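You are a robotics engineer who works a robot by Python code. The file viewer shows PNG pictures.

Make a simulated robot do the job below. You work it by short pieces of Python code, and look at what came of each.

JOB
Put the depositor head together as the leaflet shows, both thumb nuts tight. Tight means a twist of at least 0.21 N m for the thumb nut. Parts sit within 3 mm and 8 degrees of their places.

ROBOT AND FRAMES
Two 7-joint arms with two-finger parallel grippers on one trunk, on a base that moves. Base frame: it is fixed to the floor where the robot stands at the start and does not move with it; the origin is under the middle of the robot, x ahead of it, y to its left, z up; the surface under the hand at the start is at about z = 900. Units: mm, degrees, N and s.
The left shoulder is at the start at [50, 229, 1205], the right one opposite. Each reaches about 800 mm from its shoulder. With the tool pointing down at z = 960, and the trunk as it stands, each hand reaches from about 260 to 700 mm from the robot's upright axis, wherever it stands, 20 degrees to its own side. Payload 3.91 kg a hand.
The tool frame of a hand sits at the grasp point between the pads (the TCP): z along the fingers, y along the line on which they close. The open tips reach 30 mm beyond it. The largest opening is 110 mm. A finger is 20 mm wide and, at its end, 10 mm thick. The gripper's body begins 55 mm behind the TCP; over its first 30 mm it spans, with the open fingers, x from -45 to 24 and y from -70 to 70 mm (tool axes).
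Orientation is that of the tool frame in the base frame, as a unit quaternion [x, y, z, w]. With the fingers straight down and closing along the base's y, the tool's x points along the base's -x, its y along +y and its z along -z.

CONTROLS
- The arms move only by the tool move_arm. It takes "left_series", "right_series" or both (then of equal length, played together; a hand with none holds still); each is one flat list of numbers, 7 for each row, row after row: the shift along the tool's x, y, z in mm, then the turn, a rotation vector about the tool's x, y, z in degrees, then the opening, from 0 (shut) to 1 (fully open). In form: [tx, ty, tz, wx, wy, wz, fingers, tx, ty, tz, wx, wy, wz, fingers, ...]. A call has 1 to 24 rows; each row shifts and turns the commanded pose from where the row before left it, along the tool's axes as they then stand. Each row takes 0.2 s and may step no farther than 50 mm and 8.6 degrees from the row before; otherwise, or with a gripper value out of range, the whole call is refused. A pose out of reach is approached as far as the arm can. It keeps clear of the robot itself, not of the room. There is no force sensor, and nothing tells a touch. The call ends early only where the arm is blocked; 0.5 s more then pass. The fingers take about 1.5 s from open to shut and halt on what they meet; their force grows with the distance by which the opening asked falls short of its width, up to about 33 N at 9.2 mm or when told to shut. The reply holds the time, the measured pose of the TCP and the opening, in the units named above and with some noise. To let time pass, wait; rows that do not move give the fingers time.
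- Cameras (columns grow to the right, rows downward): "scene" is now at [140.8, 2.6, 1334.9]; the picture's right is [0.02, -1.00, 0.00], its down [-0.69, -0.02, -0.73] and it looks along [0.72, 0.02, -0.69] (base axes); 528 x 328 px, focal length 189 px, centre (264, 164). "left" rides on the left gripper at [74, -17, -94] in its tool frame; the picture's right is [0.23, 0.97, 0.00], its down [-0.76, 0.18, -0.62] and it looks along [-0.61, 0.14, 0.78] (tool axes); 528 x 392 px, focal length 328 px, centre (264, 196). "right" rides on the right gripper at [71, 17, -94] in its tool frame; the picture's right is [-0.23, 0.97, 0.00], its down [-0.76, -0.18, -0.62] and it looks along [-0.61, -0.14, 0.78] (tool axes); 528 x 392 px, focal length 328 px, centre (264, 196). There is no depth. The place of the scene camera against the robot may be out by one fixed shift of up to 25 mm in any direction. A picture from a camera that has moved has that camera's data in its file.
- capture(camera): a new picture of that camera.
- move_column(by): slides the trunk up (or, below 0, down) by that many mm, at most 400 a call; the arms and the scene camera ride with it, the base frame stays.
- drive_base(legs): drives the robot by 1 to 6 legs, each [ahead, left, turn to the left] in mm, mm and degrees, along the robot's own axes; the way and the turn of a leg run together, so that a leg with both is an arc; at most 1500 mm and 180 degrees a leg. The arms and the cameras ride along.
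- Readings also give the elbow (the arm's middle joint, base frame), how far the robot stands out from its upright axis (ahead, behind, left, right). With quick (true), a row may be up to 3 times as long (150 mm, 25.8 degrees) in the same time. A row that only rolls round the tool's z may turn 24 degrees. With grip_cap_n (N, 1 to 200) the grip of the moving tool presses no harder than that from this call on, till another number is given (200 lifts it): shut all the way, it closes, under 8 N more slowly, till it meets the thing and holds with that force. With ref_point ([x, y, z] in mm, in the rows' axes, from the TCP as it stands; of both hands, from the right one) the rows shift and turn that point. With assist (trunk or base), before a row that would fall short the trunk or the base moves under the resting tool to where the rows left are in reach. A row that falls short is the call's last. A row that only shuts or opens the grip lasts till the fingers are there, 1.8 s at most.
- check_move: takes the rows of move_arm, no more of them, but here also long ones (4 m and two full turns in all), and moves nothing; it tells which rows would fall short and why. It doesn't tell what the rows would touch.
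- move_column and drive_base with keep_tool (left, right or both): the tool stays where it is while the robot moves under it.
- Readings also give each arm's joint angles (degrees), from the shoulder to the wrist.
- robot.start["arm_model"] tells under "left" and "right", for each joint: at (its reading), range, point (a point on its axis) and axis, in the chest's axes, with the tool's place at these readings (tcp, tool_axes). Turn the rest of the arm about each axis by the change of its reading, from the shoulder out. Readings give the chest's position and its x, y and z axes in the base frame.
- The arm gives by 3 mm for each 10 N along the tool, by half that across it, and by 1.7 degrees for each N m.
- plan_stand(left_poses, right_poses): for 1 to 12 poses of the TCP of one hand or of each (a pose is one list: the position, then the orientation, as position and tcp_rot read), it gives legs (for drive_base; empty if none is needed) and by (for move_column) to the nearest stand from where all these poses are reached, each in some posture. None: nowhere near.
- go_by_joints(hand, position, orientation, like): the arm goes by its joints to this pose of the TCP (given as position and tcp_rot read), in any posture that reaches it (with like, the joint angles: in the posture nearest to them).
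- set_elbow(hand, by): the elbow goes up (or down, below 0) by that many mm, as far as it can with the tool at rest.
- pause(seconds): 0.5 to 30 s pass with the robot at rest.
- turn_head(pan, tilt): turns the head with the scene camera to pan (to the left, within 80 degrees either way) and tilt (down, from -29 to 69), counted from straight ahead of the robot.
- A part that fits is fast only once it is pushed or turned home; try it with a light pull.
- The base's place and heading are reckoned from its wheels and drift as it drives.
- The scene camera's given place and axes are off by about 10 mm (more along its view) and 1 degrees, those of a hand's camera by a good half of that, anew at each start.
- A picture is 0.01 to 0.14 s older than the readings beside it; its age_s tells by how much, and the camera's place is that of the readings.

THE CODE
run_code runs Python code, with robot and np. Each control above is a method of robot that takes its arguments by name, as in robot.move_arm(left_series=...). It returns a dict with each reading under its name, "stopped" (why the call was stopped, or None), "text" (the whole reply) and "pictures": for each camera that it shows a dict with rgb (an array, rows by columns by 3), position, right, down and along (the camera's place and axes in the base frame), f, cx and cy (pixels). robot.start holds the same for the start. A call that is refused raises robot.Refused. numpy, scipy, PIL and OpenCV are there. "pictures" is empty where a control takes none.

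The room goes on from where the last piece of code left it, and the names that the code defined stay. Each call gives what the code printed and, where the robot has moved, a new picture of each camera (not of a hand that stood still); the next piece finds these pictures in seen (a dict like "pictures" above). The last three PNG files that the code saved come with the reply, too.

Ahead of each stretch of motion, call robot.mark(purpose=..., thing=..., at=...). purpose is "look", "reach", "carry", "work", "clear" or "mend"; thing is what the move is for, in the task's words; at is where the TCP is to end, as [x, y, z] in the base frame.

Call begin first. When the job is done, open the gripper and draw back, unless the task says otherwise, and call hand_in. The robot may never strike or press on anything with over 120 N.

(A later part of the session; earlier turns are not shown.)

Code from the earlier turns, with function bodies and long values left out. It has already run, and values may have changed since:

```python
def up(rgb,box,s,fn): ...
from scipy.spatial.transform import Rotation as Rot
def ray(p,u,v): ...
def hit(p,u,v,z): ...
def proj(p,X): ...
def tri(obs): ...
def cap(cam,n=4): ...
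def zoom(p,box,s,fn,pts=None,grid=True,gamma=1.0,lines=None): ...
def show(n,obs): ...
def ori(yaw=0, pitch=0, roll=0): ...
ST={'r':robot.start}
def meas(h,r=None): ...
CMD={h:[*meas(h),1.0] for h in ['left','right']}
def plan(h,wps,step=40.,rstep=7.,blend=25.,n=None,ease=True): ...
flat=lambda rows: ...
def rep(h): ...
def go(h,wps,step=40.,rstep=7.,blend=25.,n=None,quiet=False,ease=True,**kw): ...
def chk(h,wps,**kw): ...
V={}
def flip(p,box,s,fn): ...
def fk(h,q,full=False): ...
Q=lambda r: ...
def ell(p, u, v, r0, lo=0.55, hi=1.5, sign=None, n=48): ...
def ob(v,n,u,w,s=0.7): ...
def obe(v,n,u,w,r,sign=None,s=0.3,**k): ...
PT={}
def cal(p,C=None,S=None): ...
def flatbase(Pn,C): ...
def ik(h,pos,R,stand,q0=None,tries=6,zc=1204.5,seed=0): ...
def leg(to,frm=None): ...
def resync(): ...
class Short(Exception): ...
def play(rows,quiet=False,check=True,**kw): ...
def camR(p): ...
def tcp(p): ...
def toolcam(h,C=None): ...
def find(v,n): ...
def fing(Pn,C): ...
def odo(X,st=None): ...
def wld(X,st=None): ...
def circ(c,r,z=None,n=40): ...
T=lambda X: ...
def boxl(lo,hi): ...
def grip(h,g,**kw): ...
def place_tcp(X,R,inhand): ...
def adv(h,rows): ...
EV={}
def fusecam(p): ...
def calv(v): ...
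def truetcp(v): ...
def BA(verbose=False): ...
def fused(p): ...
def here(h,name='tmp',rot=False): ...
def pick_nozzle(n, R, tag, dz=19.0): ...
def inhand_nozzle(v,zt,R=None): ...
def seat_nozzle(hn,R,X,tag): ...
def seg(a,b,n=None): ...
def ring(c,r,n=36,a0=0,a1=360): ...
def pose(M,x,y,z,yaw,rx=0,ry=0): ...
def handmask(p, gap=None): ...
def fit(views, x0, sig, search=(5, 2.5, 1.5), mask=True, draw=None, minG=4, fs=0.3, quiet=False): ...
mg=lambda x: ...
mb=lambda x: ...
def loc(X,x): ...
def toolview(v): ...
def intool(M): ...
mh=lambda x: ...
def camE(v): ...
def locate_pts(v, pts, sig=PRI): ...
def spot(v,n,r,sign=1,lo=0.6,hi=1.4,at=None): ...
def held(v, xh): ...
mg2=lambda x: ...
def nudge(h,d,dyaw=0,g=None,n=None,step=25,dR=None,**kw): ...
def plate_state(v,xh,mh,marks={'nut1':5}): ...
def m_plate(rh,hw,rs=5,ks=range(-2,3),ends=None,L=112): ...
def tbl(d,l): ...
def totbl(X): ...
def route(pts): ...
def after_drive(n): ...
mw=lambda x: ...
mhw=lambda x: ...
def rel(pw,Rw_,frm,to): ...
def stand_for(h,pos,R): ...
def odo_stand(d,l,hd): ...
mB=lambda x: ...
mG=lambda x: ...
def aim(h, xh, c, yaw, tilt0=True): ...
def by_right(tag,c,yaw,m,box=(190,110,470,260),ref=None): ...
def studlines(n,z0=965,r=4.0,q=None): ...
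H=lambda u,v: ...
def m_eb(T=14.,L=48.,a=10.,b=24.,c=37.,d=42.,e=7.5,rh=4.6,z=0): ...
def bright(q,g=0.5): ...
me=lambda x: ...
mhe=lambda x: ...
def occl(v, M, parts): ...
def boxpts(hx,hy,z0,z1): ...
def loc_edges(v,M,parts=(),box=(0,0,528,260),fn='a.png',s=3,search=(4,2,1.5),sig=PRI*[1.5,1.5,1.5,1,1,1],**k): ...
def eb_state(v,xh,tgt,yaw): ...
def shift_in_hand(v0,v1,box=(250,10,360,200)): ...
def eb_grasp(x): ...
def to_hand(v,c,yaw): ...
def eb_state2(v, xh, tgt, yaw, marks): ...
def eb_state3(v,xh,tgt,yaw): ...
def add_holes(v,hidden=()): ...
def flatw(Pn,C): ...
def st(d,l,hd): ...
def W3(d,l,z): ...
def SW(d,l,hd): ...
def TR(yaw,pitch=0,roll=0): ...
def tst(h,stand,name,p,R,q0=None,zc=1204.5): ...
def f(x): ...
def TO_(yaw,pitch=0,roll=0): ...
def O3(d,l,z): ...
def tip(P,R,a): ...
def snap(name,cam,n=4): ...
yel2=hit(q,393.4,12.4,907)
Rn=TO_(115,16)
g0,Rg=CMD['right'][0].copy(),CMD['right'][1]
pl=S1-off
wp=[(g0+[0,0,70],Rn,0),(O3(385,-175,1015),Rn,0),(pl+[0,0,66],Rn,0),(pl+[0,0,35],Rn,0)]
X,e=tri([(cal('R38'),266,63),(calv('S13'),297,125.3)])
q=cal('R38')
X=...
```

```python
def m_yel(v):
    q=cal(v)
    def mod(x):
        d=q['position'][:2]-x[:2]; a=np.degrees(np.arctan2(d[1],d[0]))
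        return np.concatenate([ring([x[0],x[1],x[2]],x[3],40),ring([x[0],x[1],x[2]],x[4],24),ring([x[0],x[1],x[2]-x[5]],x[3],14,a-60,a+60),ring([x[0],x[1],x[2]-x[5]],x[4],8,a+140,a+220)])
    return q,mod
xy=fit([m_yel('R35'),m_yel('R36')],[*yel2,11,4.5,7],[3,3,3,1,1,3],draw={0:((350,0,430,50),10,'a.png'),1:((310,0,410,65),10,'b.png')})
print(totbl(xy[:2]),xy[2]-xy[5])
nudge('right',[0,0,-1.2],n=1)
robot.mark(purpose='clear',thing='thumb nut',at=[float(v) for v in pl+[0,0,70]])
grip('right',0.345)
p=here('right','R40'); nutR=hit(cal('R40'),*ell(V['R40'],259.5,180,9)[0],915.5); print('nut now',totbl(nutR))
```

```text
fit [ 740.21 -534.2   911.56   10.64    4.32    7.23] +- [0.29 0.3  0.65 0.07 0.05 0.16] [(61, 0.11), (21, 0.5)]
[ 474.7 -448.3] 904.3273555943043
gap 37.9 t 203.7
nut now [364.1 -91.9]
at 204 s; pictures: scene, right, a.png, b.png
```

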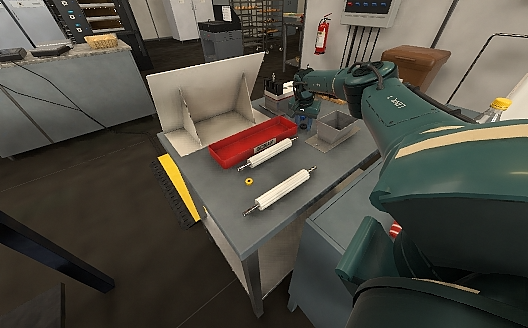

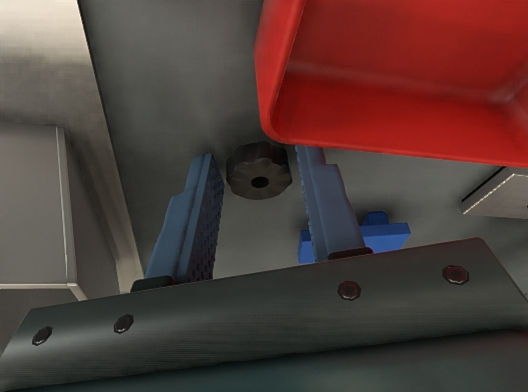

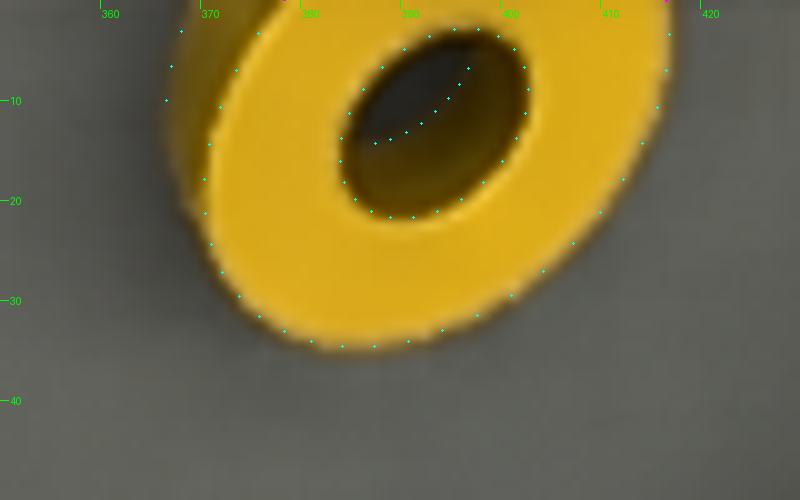

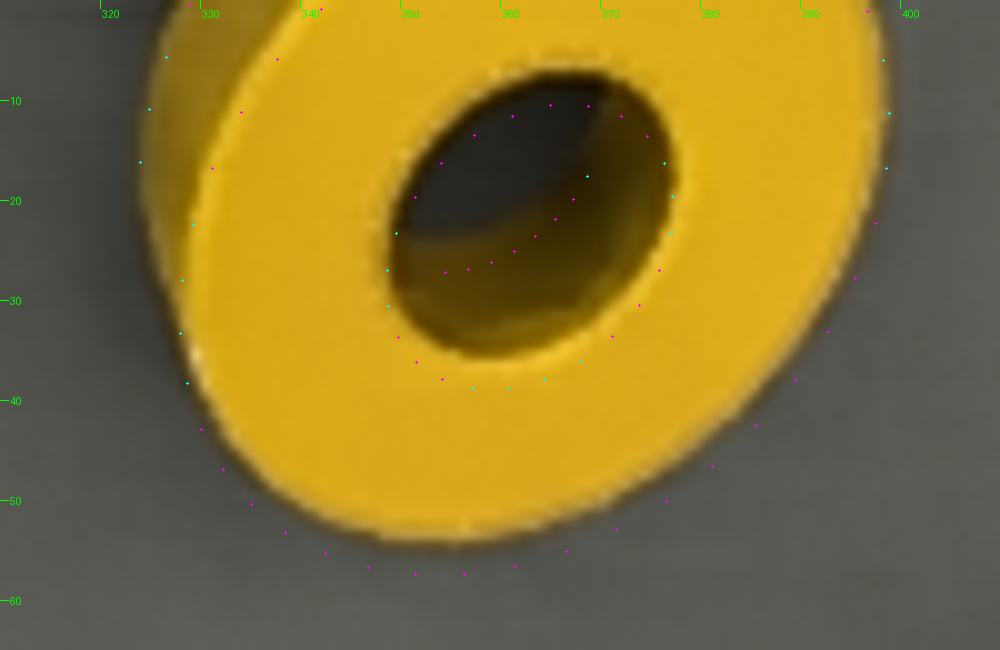

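```python
Ry=TO_(115,12)
yc=odo([*hit(cal('R35'),393.4,12.4,908)[:2],904.5])
# spacer 2 mm toward the low corner of the tips; low corner 1.4 mm over the table
def low_grasp(c,R,ztab,clear=1.4,xoff=2.):
    lowz=min(R.apply([sx*10,sy*11,30])[2] for sx in(-1,1) for sy in(-1,1)); z=ztab+clear-lowz
    a=(c[2]-z-R.apply([xoff,0,0])[2])/R.apply([0,0,1])[2]; return c-R.apply([xoff,0,a]),a
py,a=low_grasp(yc,Ry,900.5); print(py,a)
robot.mark(purpose='reach',thing='yellow spacer',at=[float(v) for v in py])
c=CMD['right'][0]
go('right',[(c+[0,0,68],Rn,0.345),(O3(385,-175,1012),Rn,0.345),(py+[0,0,75],Ry,0.345),(py+[0,0,22],Ry,0.345)],step=40)
here('right','R41')
q=cal('R41'); zoom(q,(150,40,400,240),4,'a.png',pts=[wld(yc)+[0,0,3.5]],gamma=0.8)
```

```text
[ 710.2 -504.5  933.3] 29.042366946710803
right at [ 710.9 -502.7  950.7] err [ 0.7  1.8 -4.6] rot err [-0.   0.  -0.3] gap 37.9 J [102.3, 64.8, -118.0, 111.5, -101.7, 78.9, -56.7] elb [946.4, -372.8, 1227.6] t 206.9
at 207 s; pictures: scene, right, a.png
```

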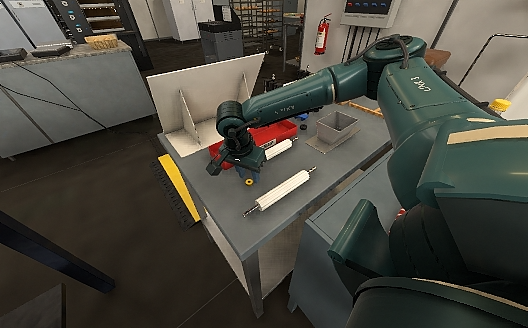

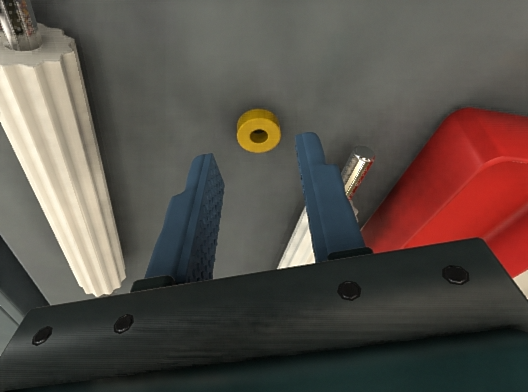

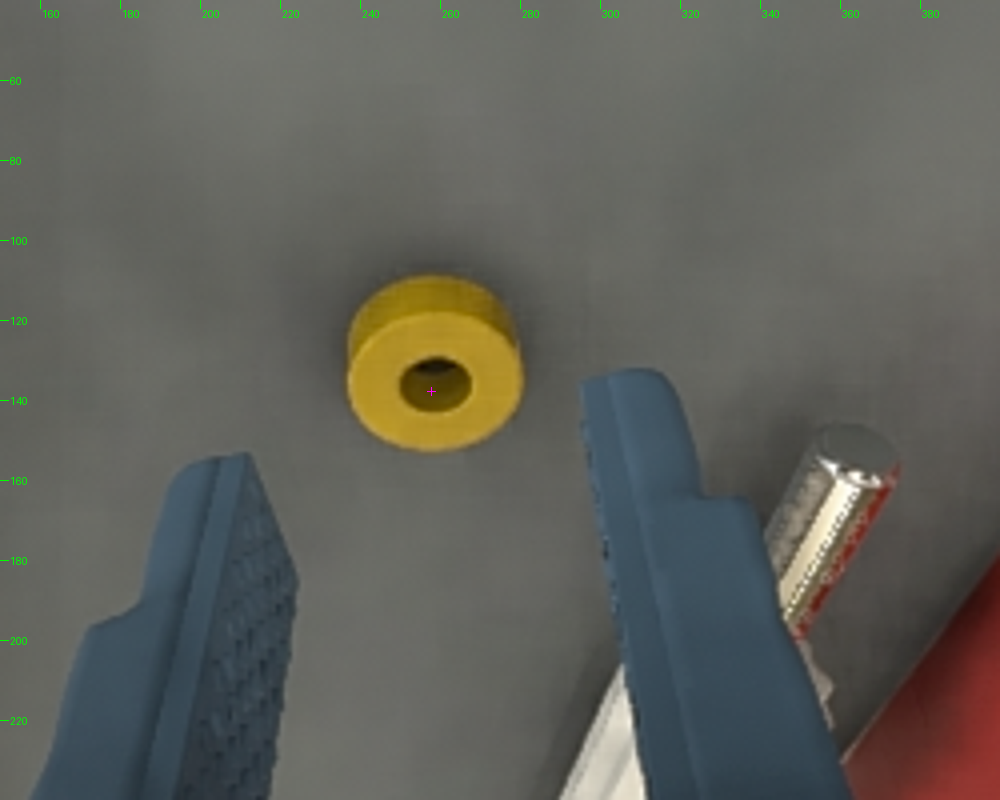

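```python
xy=fit([m_yel('R41')],[*wld(yc)[:2],908,11,4.5,8],[3,3,3,0.03,1,2],draw={0:((225,95,295,165),12,'a.png')})
print(totbl(xy[:2]),xy[2]-xy[5])
xy2=fit([m_yel('R41')],[*wld(yc)[:2],908.5,11,4.5,8],[3,3,0.05,1,1,2])
yc=odo([*xy2[:2],904.5]); py,a=low_grasp(yc,Ry,900.5); print(py,a)
go('right',[(py+[0,0,0.6],Ry,0.32)],step=7)
here('right','R42'); print(CMD['right'][0]-py)
zoom(cal('R42'),(190,110,330,220),7,'b.png',gamma=0.7)
```

```text
fit [ 737.96 -532.18  906.29   11.      4.46    7.53] +- [0.06 0.5  0.6  0.03 0.06 0.15] [(84, 0.11)]
[ 472.1 -446.7] 898.7576091503338
fit [ 738.1  -534.01  908.5    10.8     4.39    7.41] +- [0.04 0.07 0.05 0.04 0.05 0.14] [(84, 0.11)]
[ 709.7 -505.9  933.3] 29.042366946710803
right at [ 708.9 -505.7  935.4] err [-0.8  0.2  1.5] rot err [-0.1 -0.1 -0.3] gap 35.0 J [100.1, 63.4, -118.4, 110.5, -103.0, 76.9, -55.6] elb [937.3, -373.2, 1222.4] t 208.1
[-0.6  0.1  2.3]
at 208 s; pictures: scene, right, a.png, b.png
```

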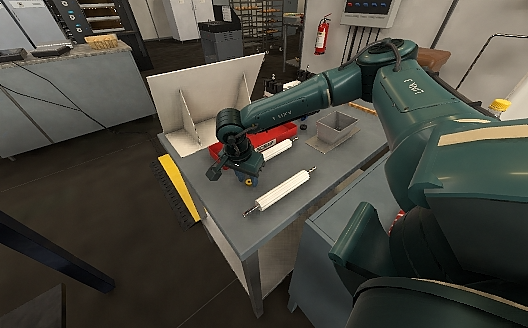

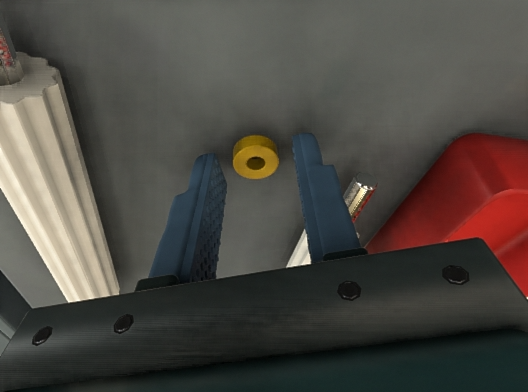

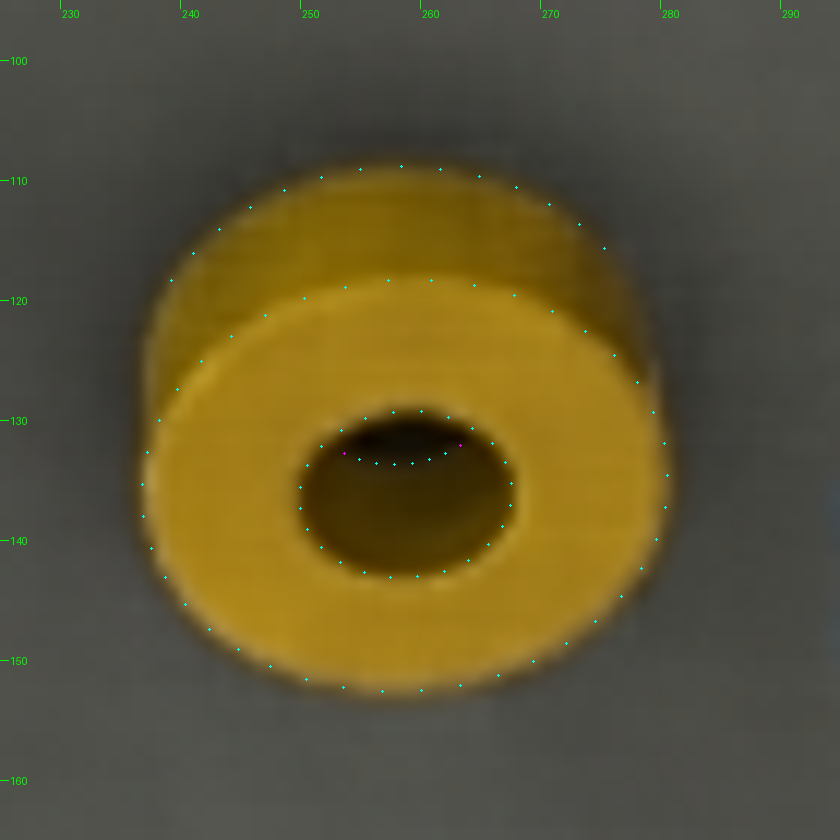

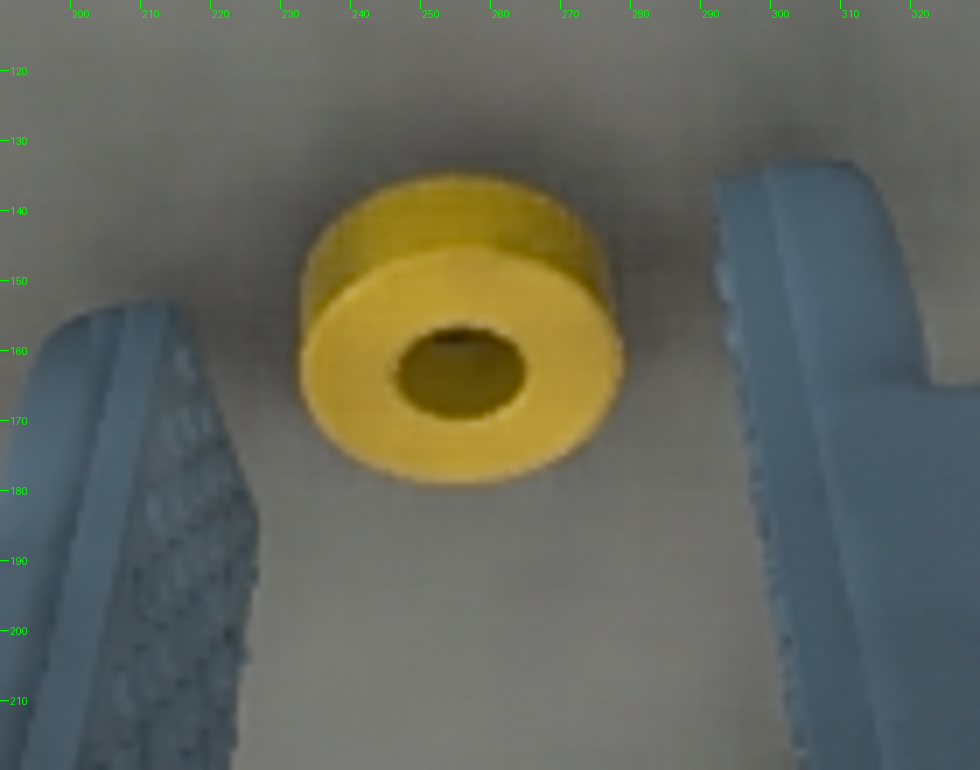

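```python
for Rr in (11,10.8):
    x=fit([m_yel('R42')],[*wld(yc)[:2],908,Rr,4.5,7.5],[3,3,3,0.02,1,2])
    p,R=truetcp('R42'); print(Rr,'top in tool',R.inv().apply(x[:3]-p),'table',x[2]-x[5],'low corner',min((p+R.apply([10,sy*11,30]))[2] for sy in(-1,1)))
```

```text
fit [ 738.15 -531.63  906.57   11.      4.45    7.57] +- [0.05 0.51 0.51 0.02 0.06 0.15] [(80, 0.1)]
11 top in tool [-0.  -1.1 29.7] table 899.0059488883422 low corner 904.2417683132595
fit [ 738.24 -533.51  908.5    10.8     4.38    7.45] +- [0.05 0.49 0.5  0.02 0.06 0.15] [(80, 0.1)]
10.8 top in tool [ 1.4 -0.8 27.5] table 901.0555227787365 low corner 904.2417683132595
at 208 s; pictures: none, as the robot has not moved
```

```python
nudge('right',[0,0,-3.2],n=2)
here('right','R43'); print(CMD['right'][0]-py)
grip('right',0.0)
here('right','R44'); g1=CMD['right'][0].copy()
x=fit([m_yel('R44')],[*wld(yc)[:2],907.5,10.9,4.45,7.5],[3,3,0.05,0.05,.1,.1],draw={0:((200,120,320,210),8,'a.png')})
p,R=truetcp('R44'); yh=R.inv().apply(x[:3]-p); print(yh,g1)
```

```text
[-0.6  0.2 -1.2]
gap 19.5 t 209.7
fit [ 737.47 -533.92  907.5    10.9     4.46    7.48] +- [0.06 0.08 0.05 0.04 0.05 0.08] [(55, 0.11)]
[ 1.1  0.1 24.9] [ 709.1 -505.8  932. ]
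at 210 s; pictures: scene, right, a.png
```

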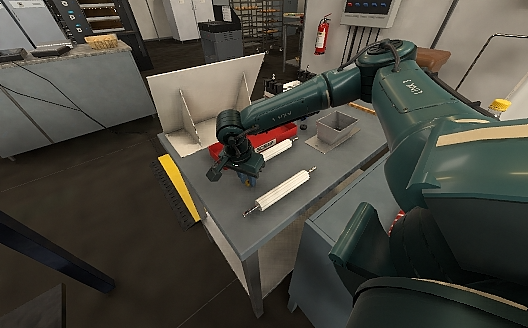

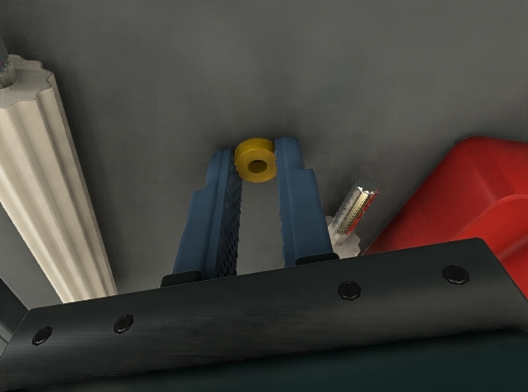

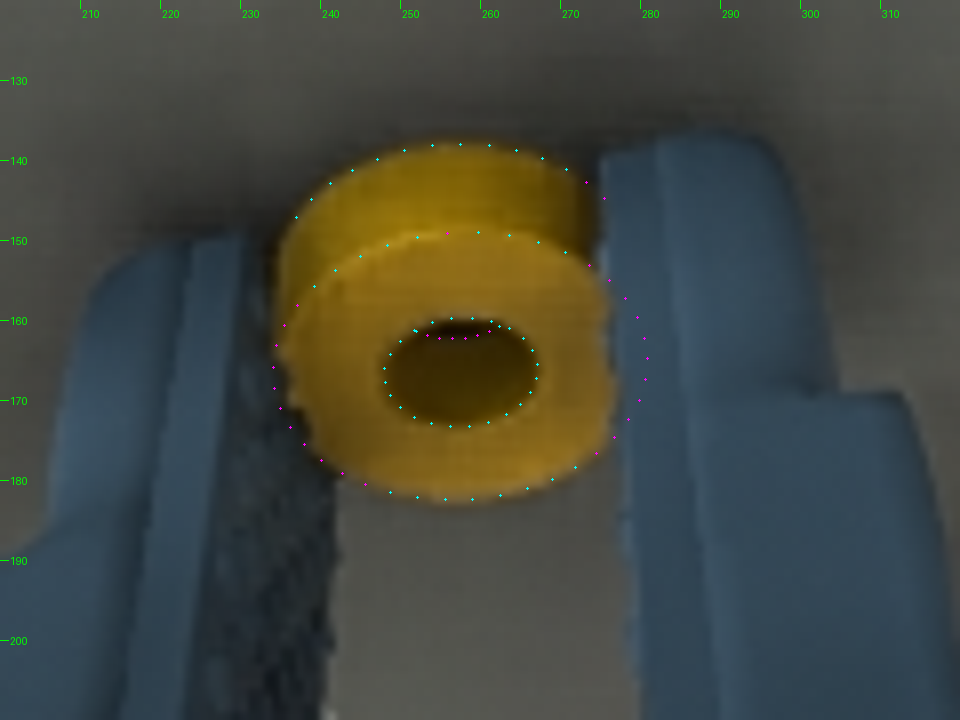

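```python
Ry=CMD['right'][1]
pl2=odo([nutR[0],nutR[1],923])-Ry.apply(yh)
robot.mark(purpose='carry',thing='yellow spacer',at=[float(v) for v in pl2])
wp=[(g1+[0,0,72],Ry,0),(O3(385,-175,1012),Ry,0),(pl2+[0,0,55],Ry,0),(pl2+[0,0,20],Ry,0)]
go('right',wp,step=38)
here('right','R45'); print(CMD['right'][0]-pl2, shift_in_hand('R44','R45',(238,140,274,182)))
zoom(cal('R45'),(190,80,330,200),7,'a.png',pts=[nutR,PT['cap2']],gamma=0.7)
```

```text
right at [ 695.9 -135.   970. ] err [ 0.1 -1.5  2.5] rot err [-0.   0.  -0.2] gap 19.5 J [87.5, 56.6, -109.8, 19.6, -77.2, 72.0, -141.6] elb [903.7, -390.7, 1192.9] t 213.0
[ 0.5 -1.4 22.2] ((-0.2739488962092018, 0.44161100589865043), 0.9130478794192091)
at 213 s; pictures: scene, right, a.png
```

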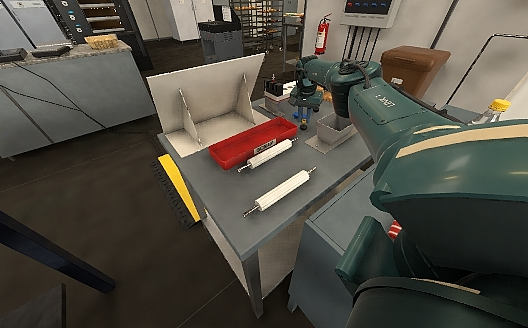

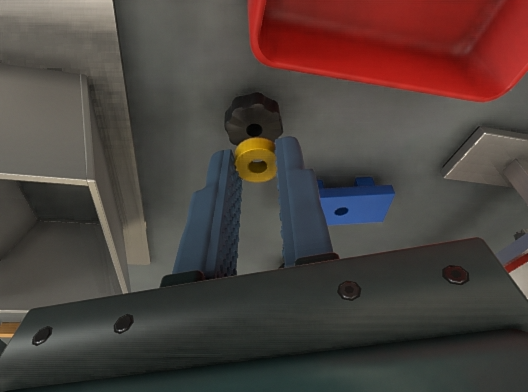

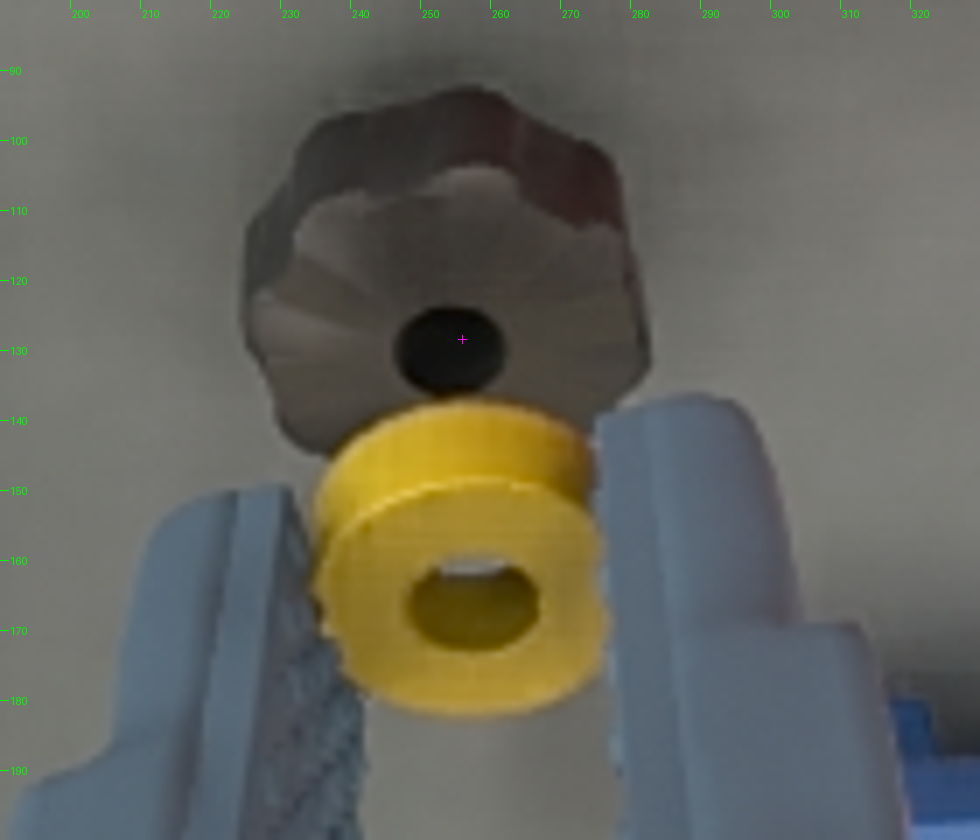

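```python
c45=ell(V['R45'],254.3,130,8)[0]; c40=ell(V['R40'],259.5,180,9)[0]; print(c45,c40)
X,e=tri([(cal('R45'),*c45),(cal('R40'),*c40)]); print(totbl(X),X[2],e)
n45=hit(cal('R45'),*c45,915.5); print(totbl(n45))
pl2=odo([n45[0],n45[1],923])-Ry.apply(yh)
go('right',[(pl2+[0,0,1.0],Ry,0)],step=8)
here('right','R46'); print(CMD['right'][0]-pl2, shift_in_hand('R44','R46',(238,140,274,182)))
zoom(cal('R46'),(200,110,320,210),8,'a.png',gamma=0.7)
snap('S14','scene',6); zoom(cal('S14'),(285,100,325,135),24,'b.png',gamma=0.7)
```

```text
[254.2 130.6] [260.  182.4]
[363.8 -88.6] 912.9368172745009 [[1.1, -0.2], [-1.2, 0.2]]
[364.9 -90.4]
right at [ 697.  -131.8  950.5] err [0.1 0.4 2. ] rot err [ 0.1  0.1 -0. ] gap 19.5 J [85.1, 53.5, -116.4, 13.2, -67.8, 70.4, -145.3] elb [891.7, -399.3, 1173.0] t 214.3
[0.3 0.6 2.8] ((-0.009697908438194958, 0.4757792433819894), 0.8742627644244535)
at 214 s; pictures: scene, right, a.png, b.png
```

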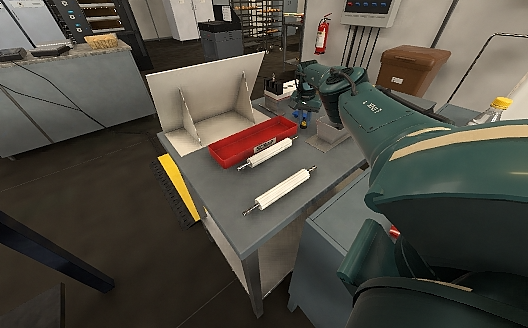

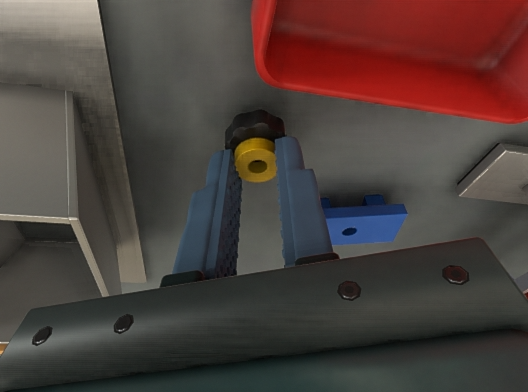

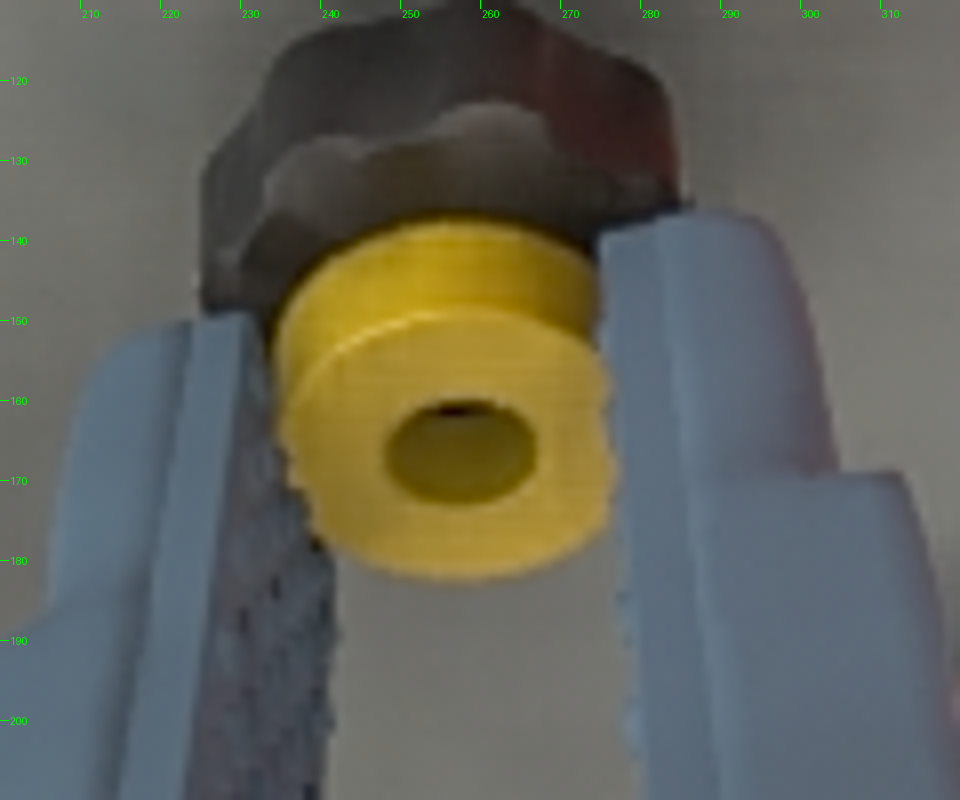

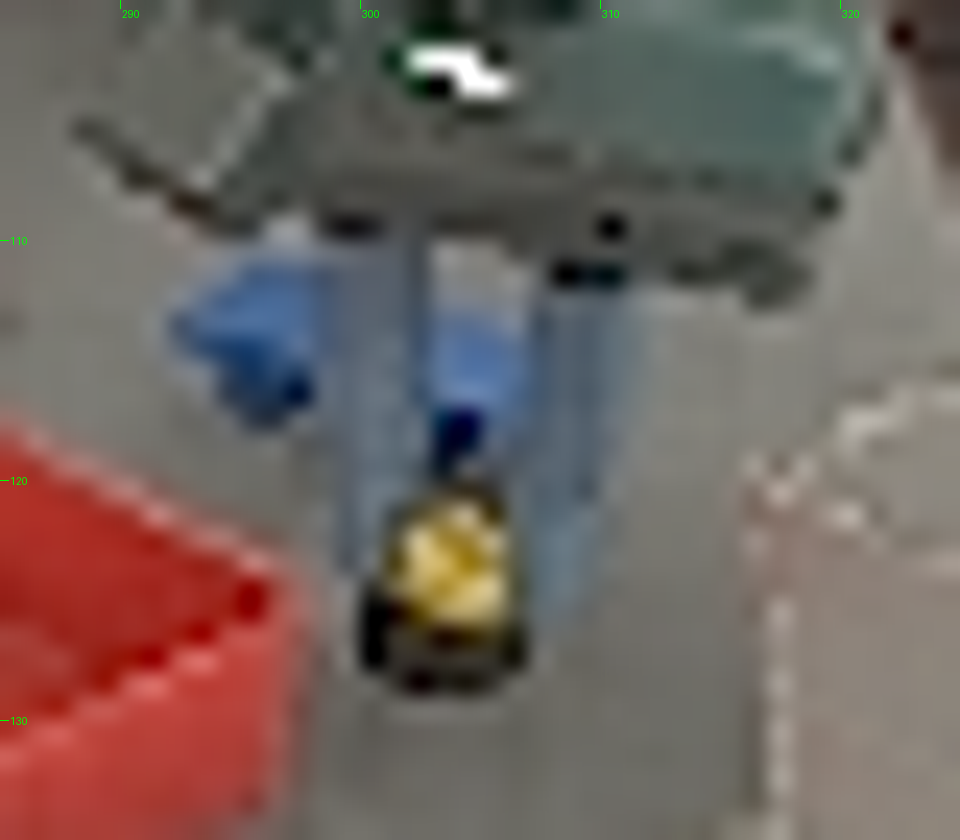

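```python
nudge('right',[0,0,-4.0],n=3)
here('right','R47'); print(CMD['right'][0]-pl2, shift_in_hand('R44','R47',(238,140,274,182)),ST['r']['right_joint angles'])
zoom(cal('R47'),(200,100,320,200),8,'a.png',gamma=0.6)
```

```text
[0.2 0.3 2.7] ((-0.0048622580164412454, 0.4851844770884064), 0.8497426468649029) [82.3, 50.8, -111.7, 7.2, -69.5, 71.3, -148.1]
at 215 s; pictures: scene, a.png
```

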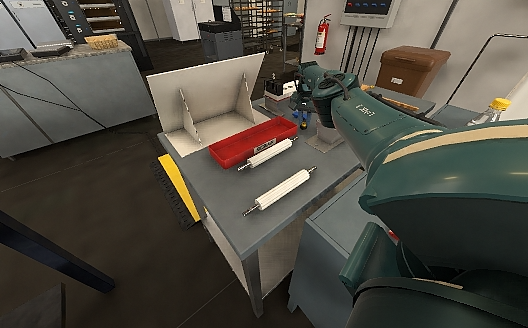

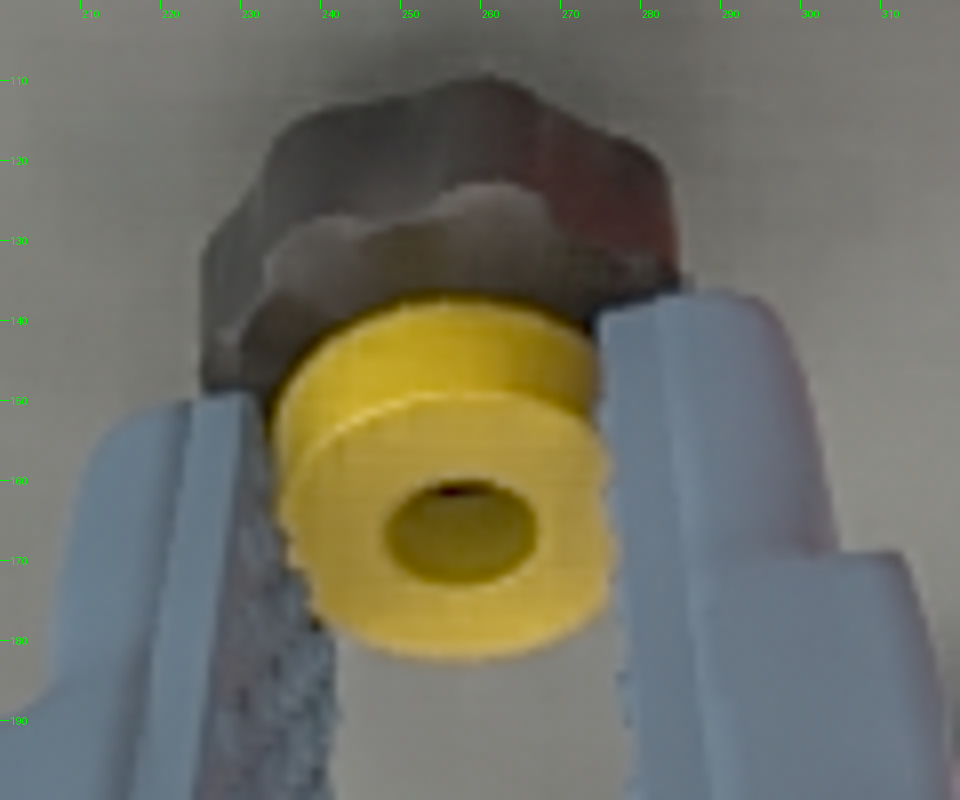

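```python
print(ST['r']['text'])
r=ST['r']; x,y,hd=r['robot x, y, heading']
p,R=fk('right',r['right_joint angles']); print(Rot.from_euler('z',hd,degrees=True).apply(p)+r['chest position'])
q=cal('R47'); print('nut hole pred',proj(q,n45),'rim near',proj(q,n45+15*np.r_[(q['position']-n45)[:2]/np.linalg.norm((q['position']-n45)[:2]),0]))
q=cal('R45'); print('R45 rim near',proj(q,n45+15*np.r_[(q['position']-n45)[:2]/np.linalg.norm((q['position']-n45)[:2]),0]))
X,e=tri([(cal('R45'),258,103.7),(cal('R47'),261,123),(cal('R40'),262,156.3)]); print('lobe',X,e)
X,e=tri([(cal('R45'),258,103.7),(cal('R47'),261,123)]); print('lobe',X,e)
print(robot.check_move(right_series=[0,0,4,0,0,0,0])['text'])
```

```text
time: 215.3
left_position: [721.8, -1053.2, 1188.2]
left_tcp_rot: [0.996, 0.074, -0.044, 0.001]
left_finger_gap: 77.5
left_joint angles: [113.8, 51.8, -82.1, 118.5, -68.6, 104.8, -96.5]
left_elbow: [825.8, -1324.5, 1286.5]
right_position: [697.0, -131.9, 950.5]
right_tcp_rot: [0.762, -0.639, -0.082, -0.069]
right_finger_gap: 19.5
right_joint angles: [82.3, 50.8, -111.7, 7.2, -69.5, 71.3, -148.1]
right_elbow: [881.8, -407.2, 1167.9]
right joints allow a turn about the tool's z of: [320.0, -20.0]
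trunk travel left (down, up): [-423.0, 80.0]
robot x, y, heading: [1101.2, -889.3, 175.3]
stands out: [524.0, 295.0, 523.0, 752.0]
chest position: [1101.3, -888.5, 1202.8]
chest axes: [[-0.9963, 0.086, 0.0009], [-0.086, -0.9963, -0.0012], [0.0008, -0.0013, 1.0]]
head pan, tilt: [-48.1, 42.0]
[ 693.8 -134.1  947.9]
nut hole pred [257. 151.] rim near [255.2 126.3]
R45 rim near [252.7 106.6]
lobe [ 695.3 -174.5  909.4] [[-0.1, 0.3], [0.0, -0.4], [0.1, 0.1]]
lobe [ 695.5 -177.5  913.6] [[-0.1, 0.0], [0.1, -0.0]]
every row is in reach
at 215 s; pictures: scene
```

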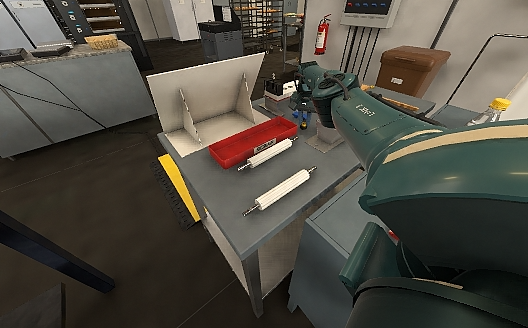

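```python
nudge('right',[0,0,4.0],n=2)
here('right','R48'); print(CMD['right'][0]-pl2,ST['r']['right_joint angles'],ST['r']['chest axes'],ST['r']['chest position'])
zoom(cal('R48'),(200,100,320,200),8,'a.png',gamma=0.6)
```

```text
[-0.7  0.2  1.9] [83.3, 52.5, -110.7, 10.9, -72.0, 71.0, -146.2] [[-0.9963, 0.0859, 0.0001], [-0.0859, -0.9963, -0.0003], [0.0001, -0.0003, 1.0]] [1100.1, -888.3, 1204.5]
at 216 s; pictures: scene, a.png
```

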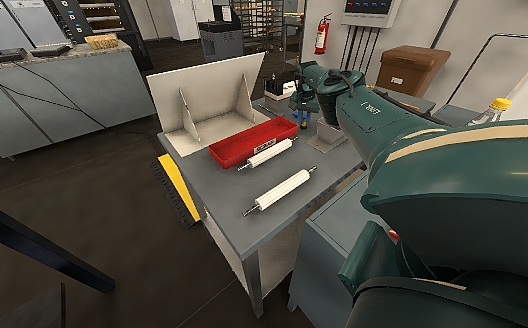

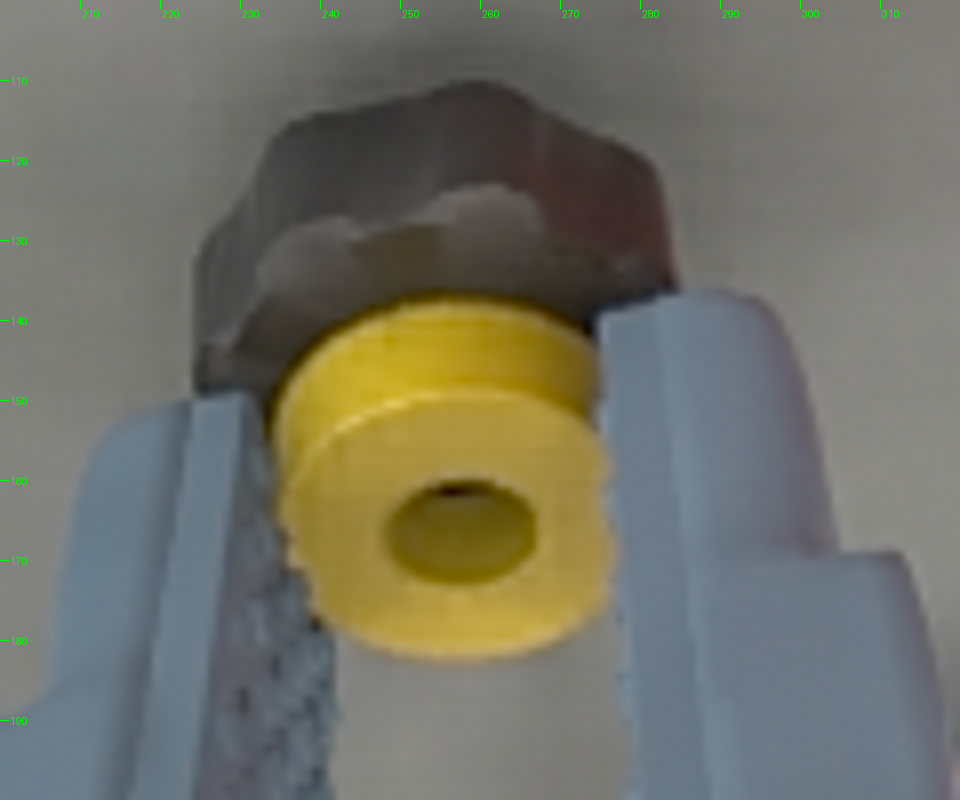

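```python
robot.mark(purpose='clear',thing='yellow spacer',at=[float(v) for v in pl2+[0,0,50]])
nudge('right',[0,0,1.2],n=1)
grip('right',0.31)
here('right','R49')
nudge('right',[0,0,45],step=20)
here('right','R50')
zoom(cal('R49'),(200,100,320,200),8,'a.png',gamma=0.6); zoom(cal('R50'),(200,40,320,140),8,'b.png',gamma=0.6)
```

```text
gap 34.7 t 217.8
at 219 s; pictures: scene, right, a.png, b.png
```

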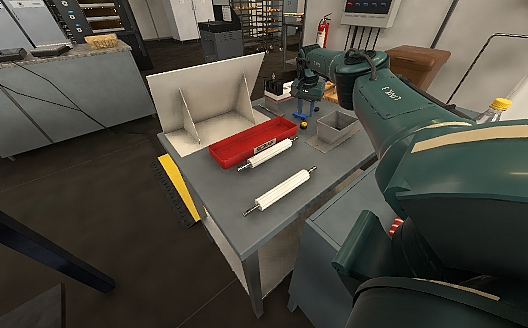

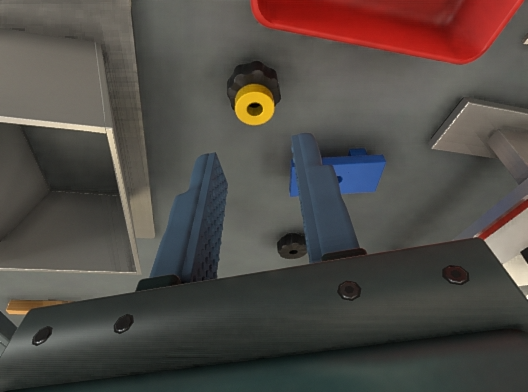

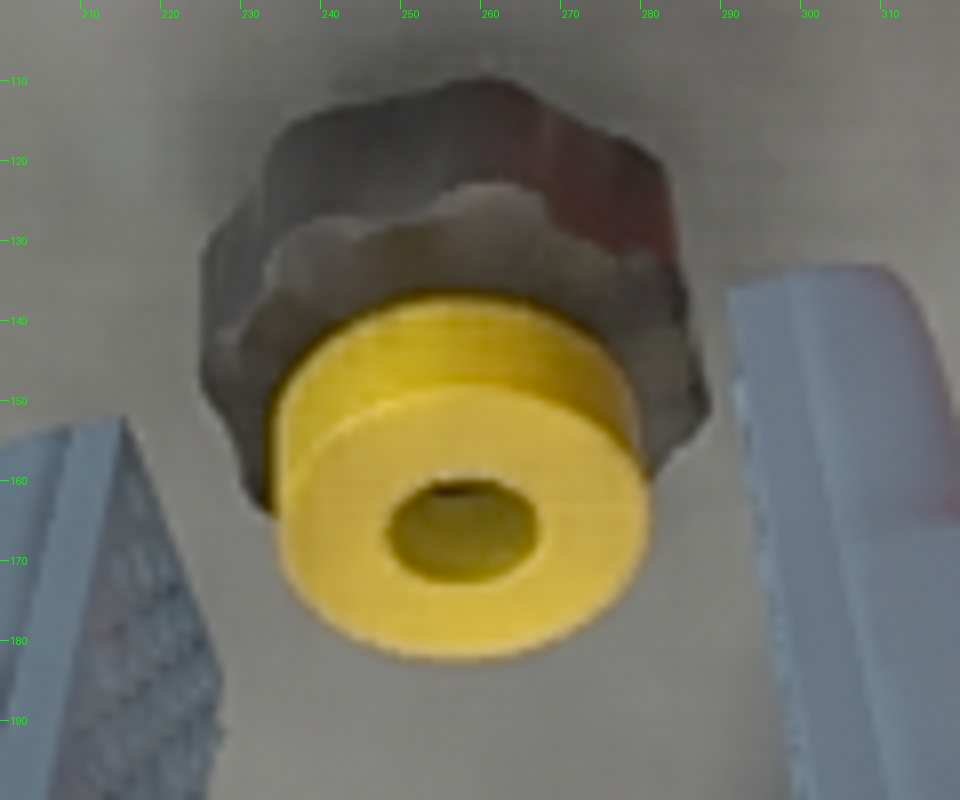

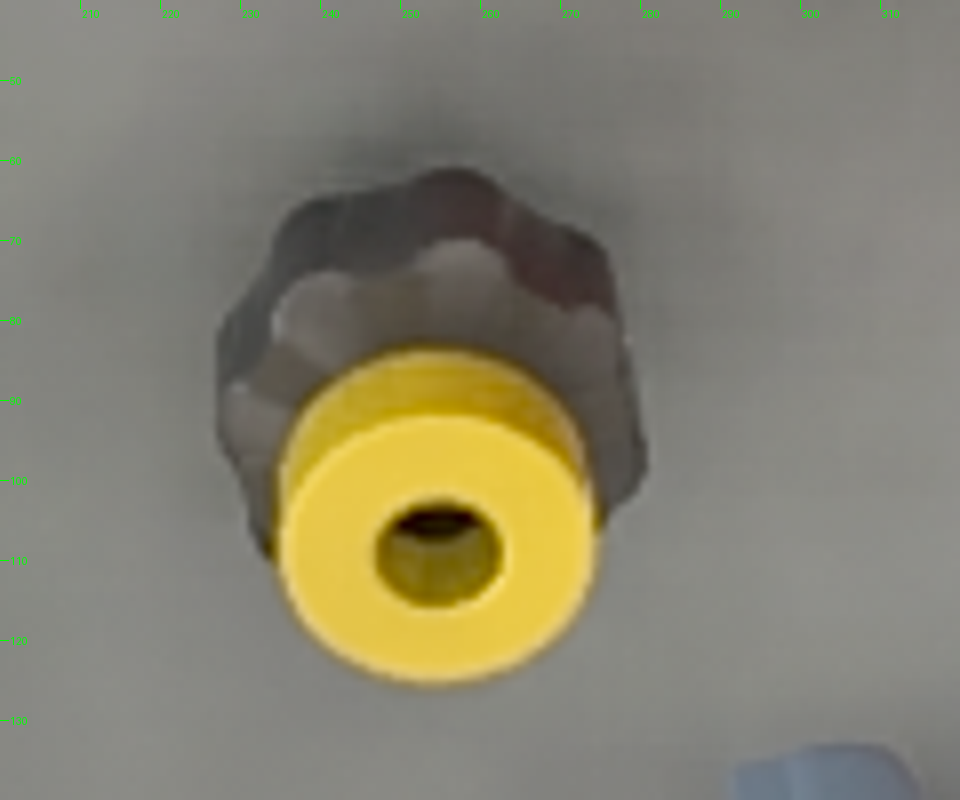

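```python
x=fit([m_yel('R50')],[*n45[:2],925.5,10.9,4.45,7.5],[3,3,2,0.05,.1,.1]); PT['yelR']=x[:3].copy(); print(totbl(x[:2]))
zoom(cal('R36'),(380,25,528,200),6,'a.png'); zoom(cal('R41'),(0,0,140,310),3.5,'b.png'); zoom(cal('R36'),(50,200,190,300),8,'c.png')
```

```text
fit [ 697.68 -161.26  925.12   10.9     4.39    7.52] +- [0.06 0.53 0.76 0.05 0.05 0.08] [(86, 0.1)]
[365.  -89.3]
at 219 s; pictures: a.png, b.png, c.png
```

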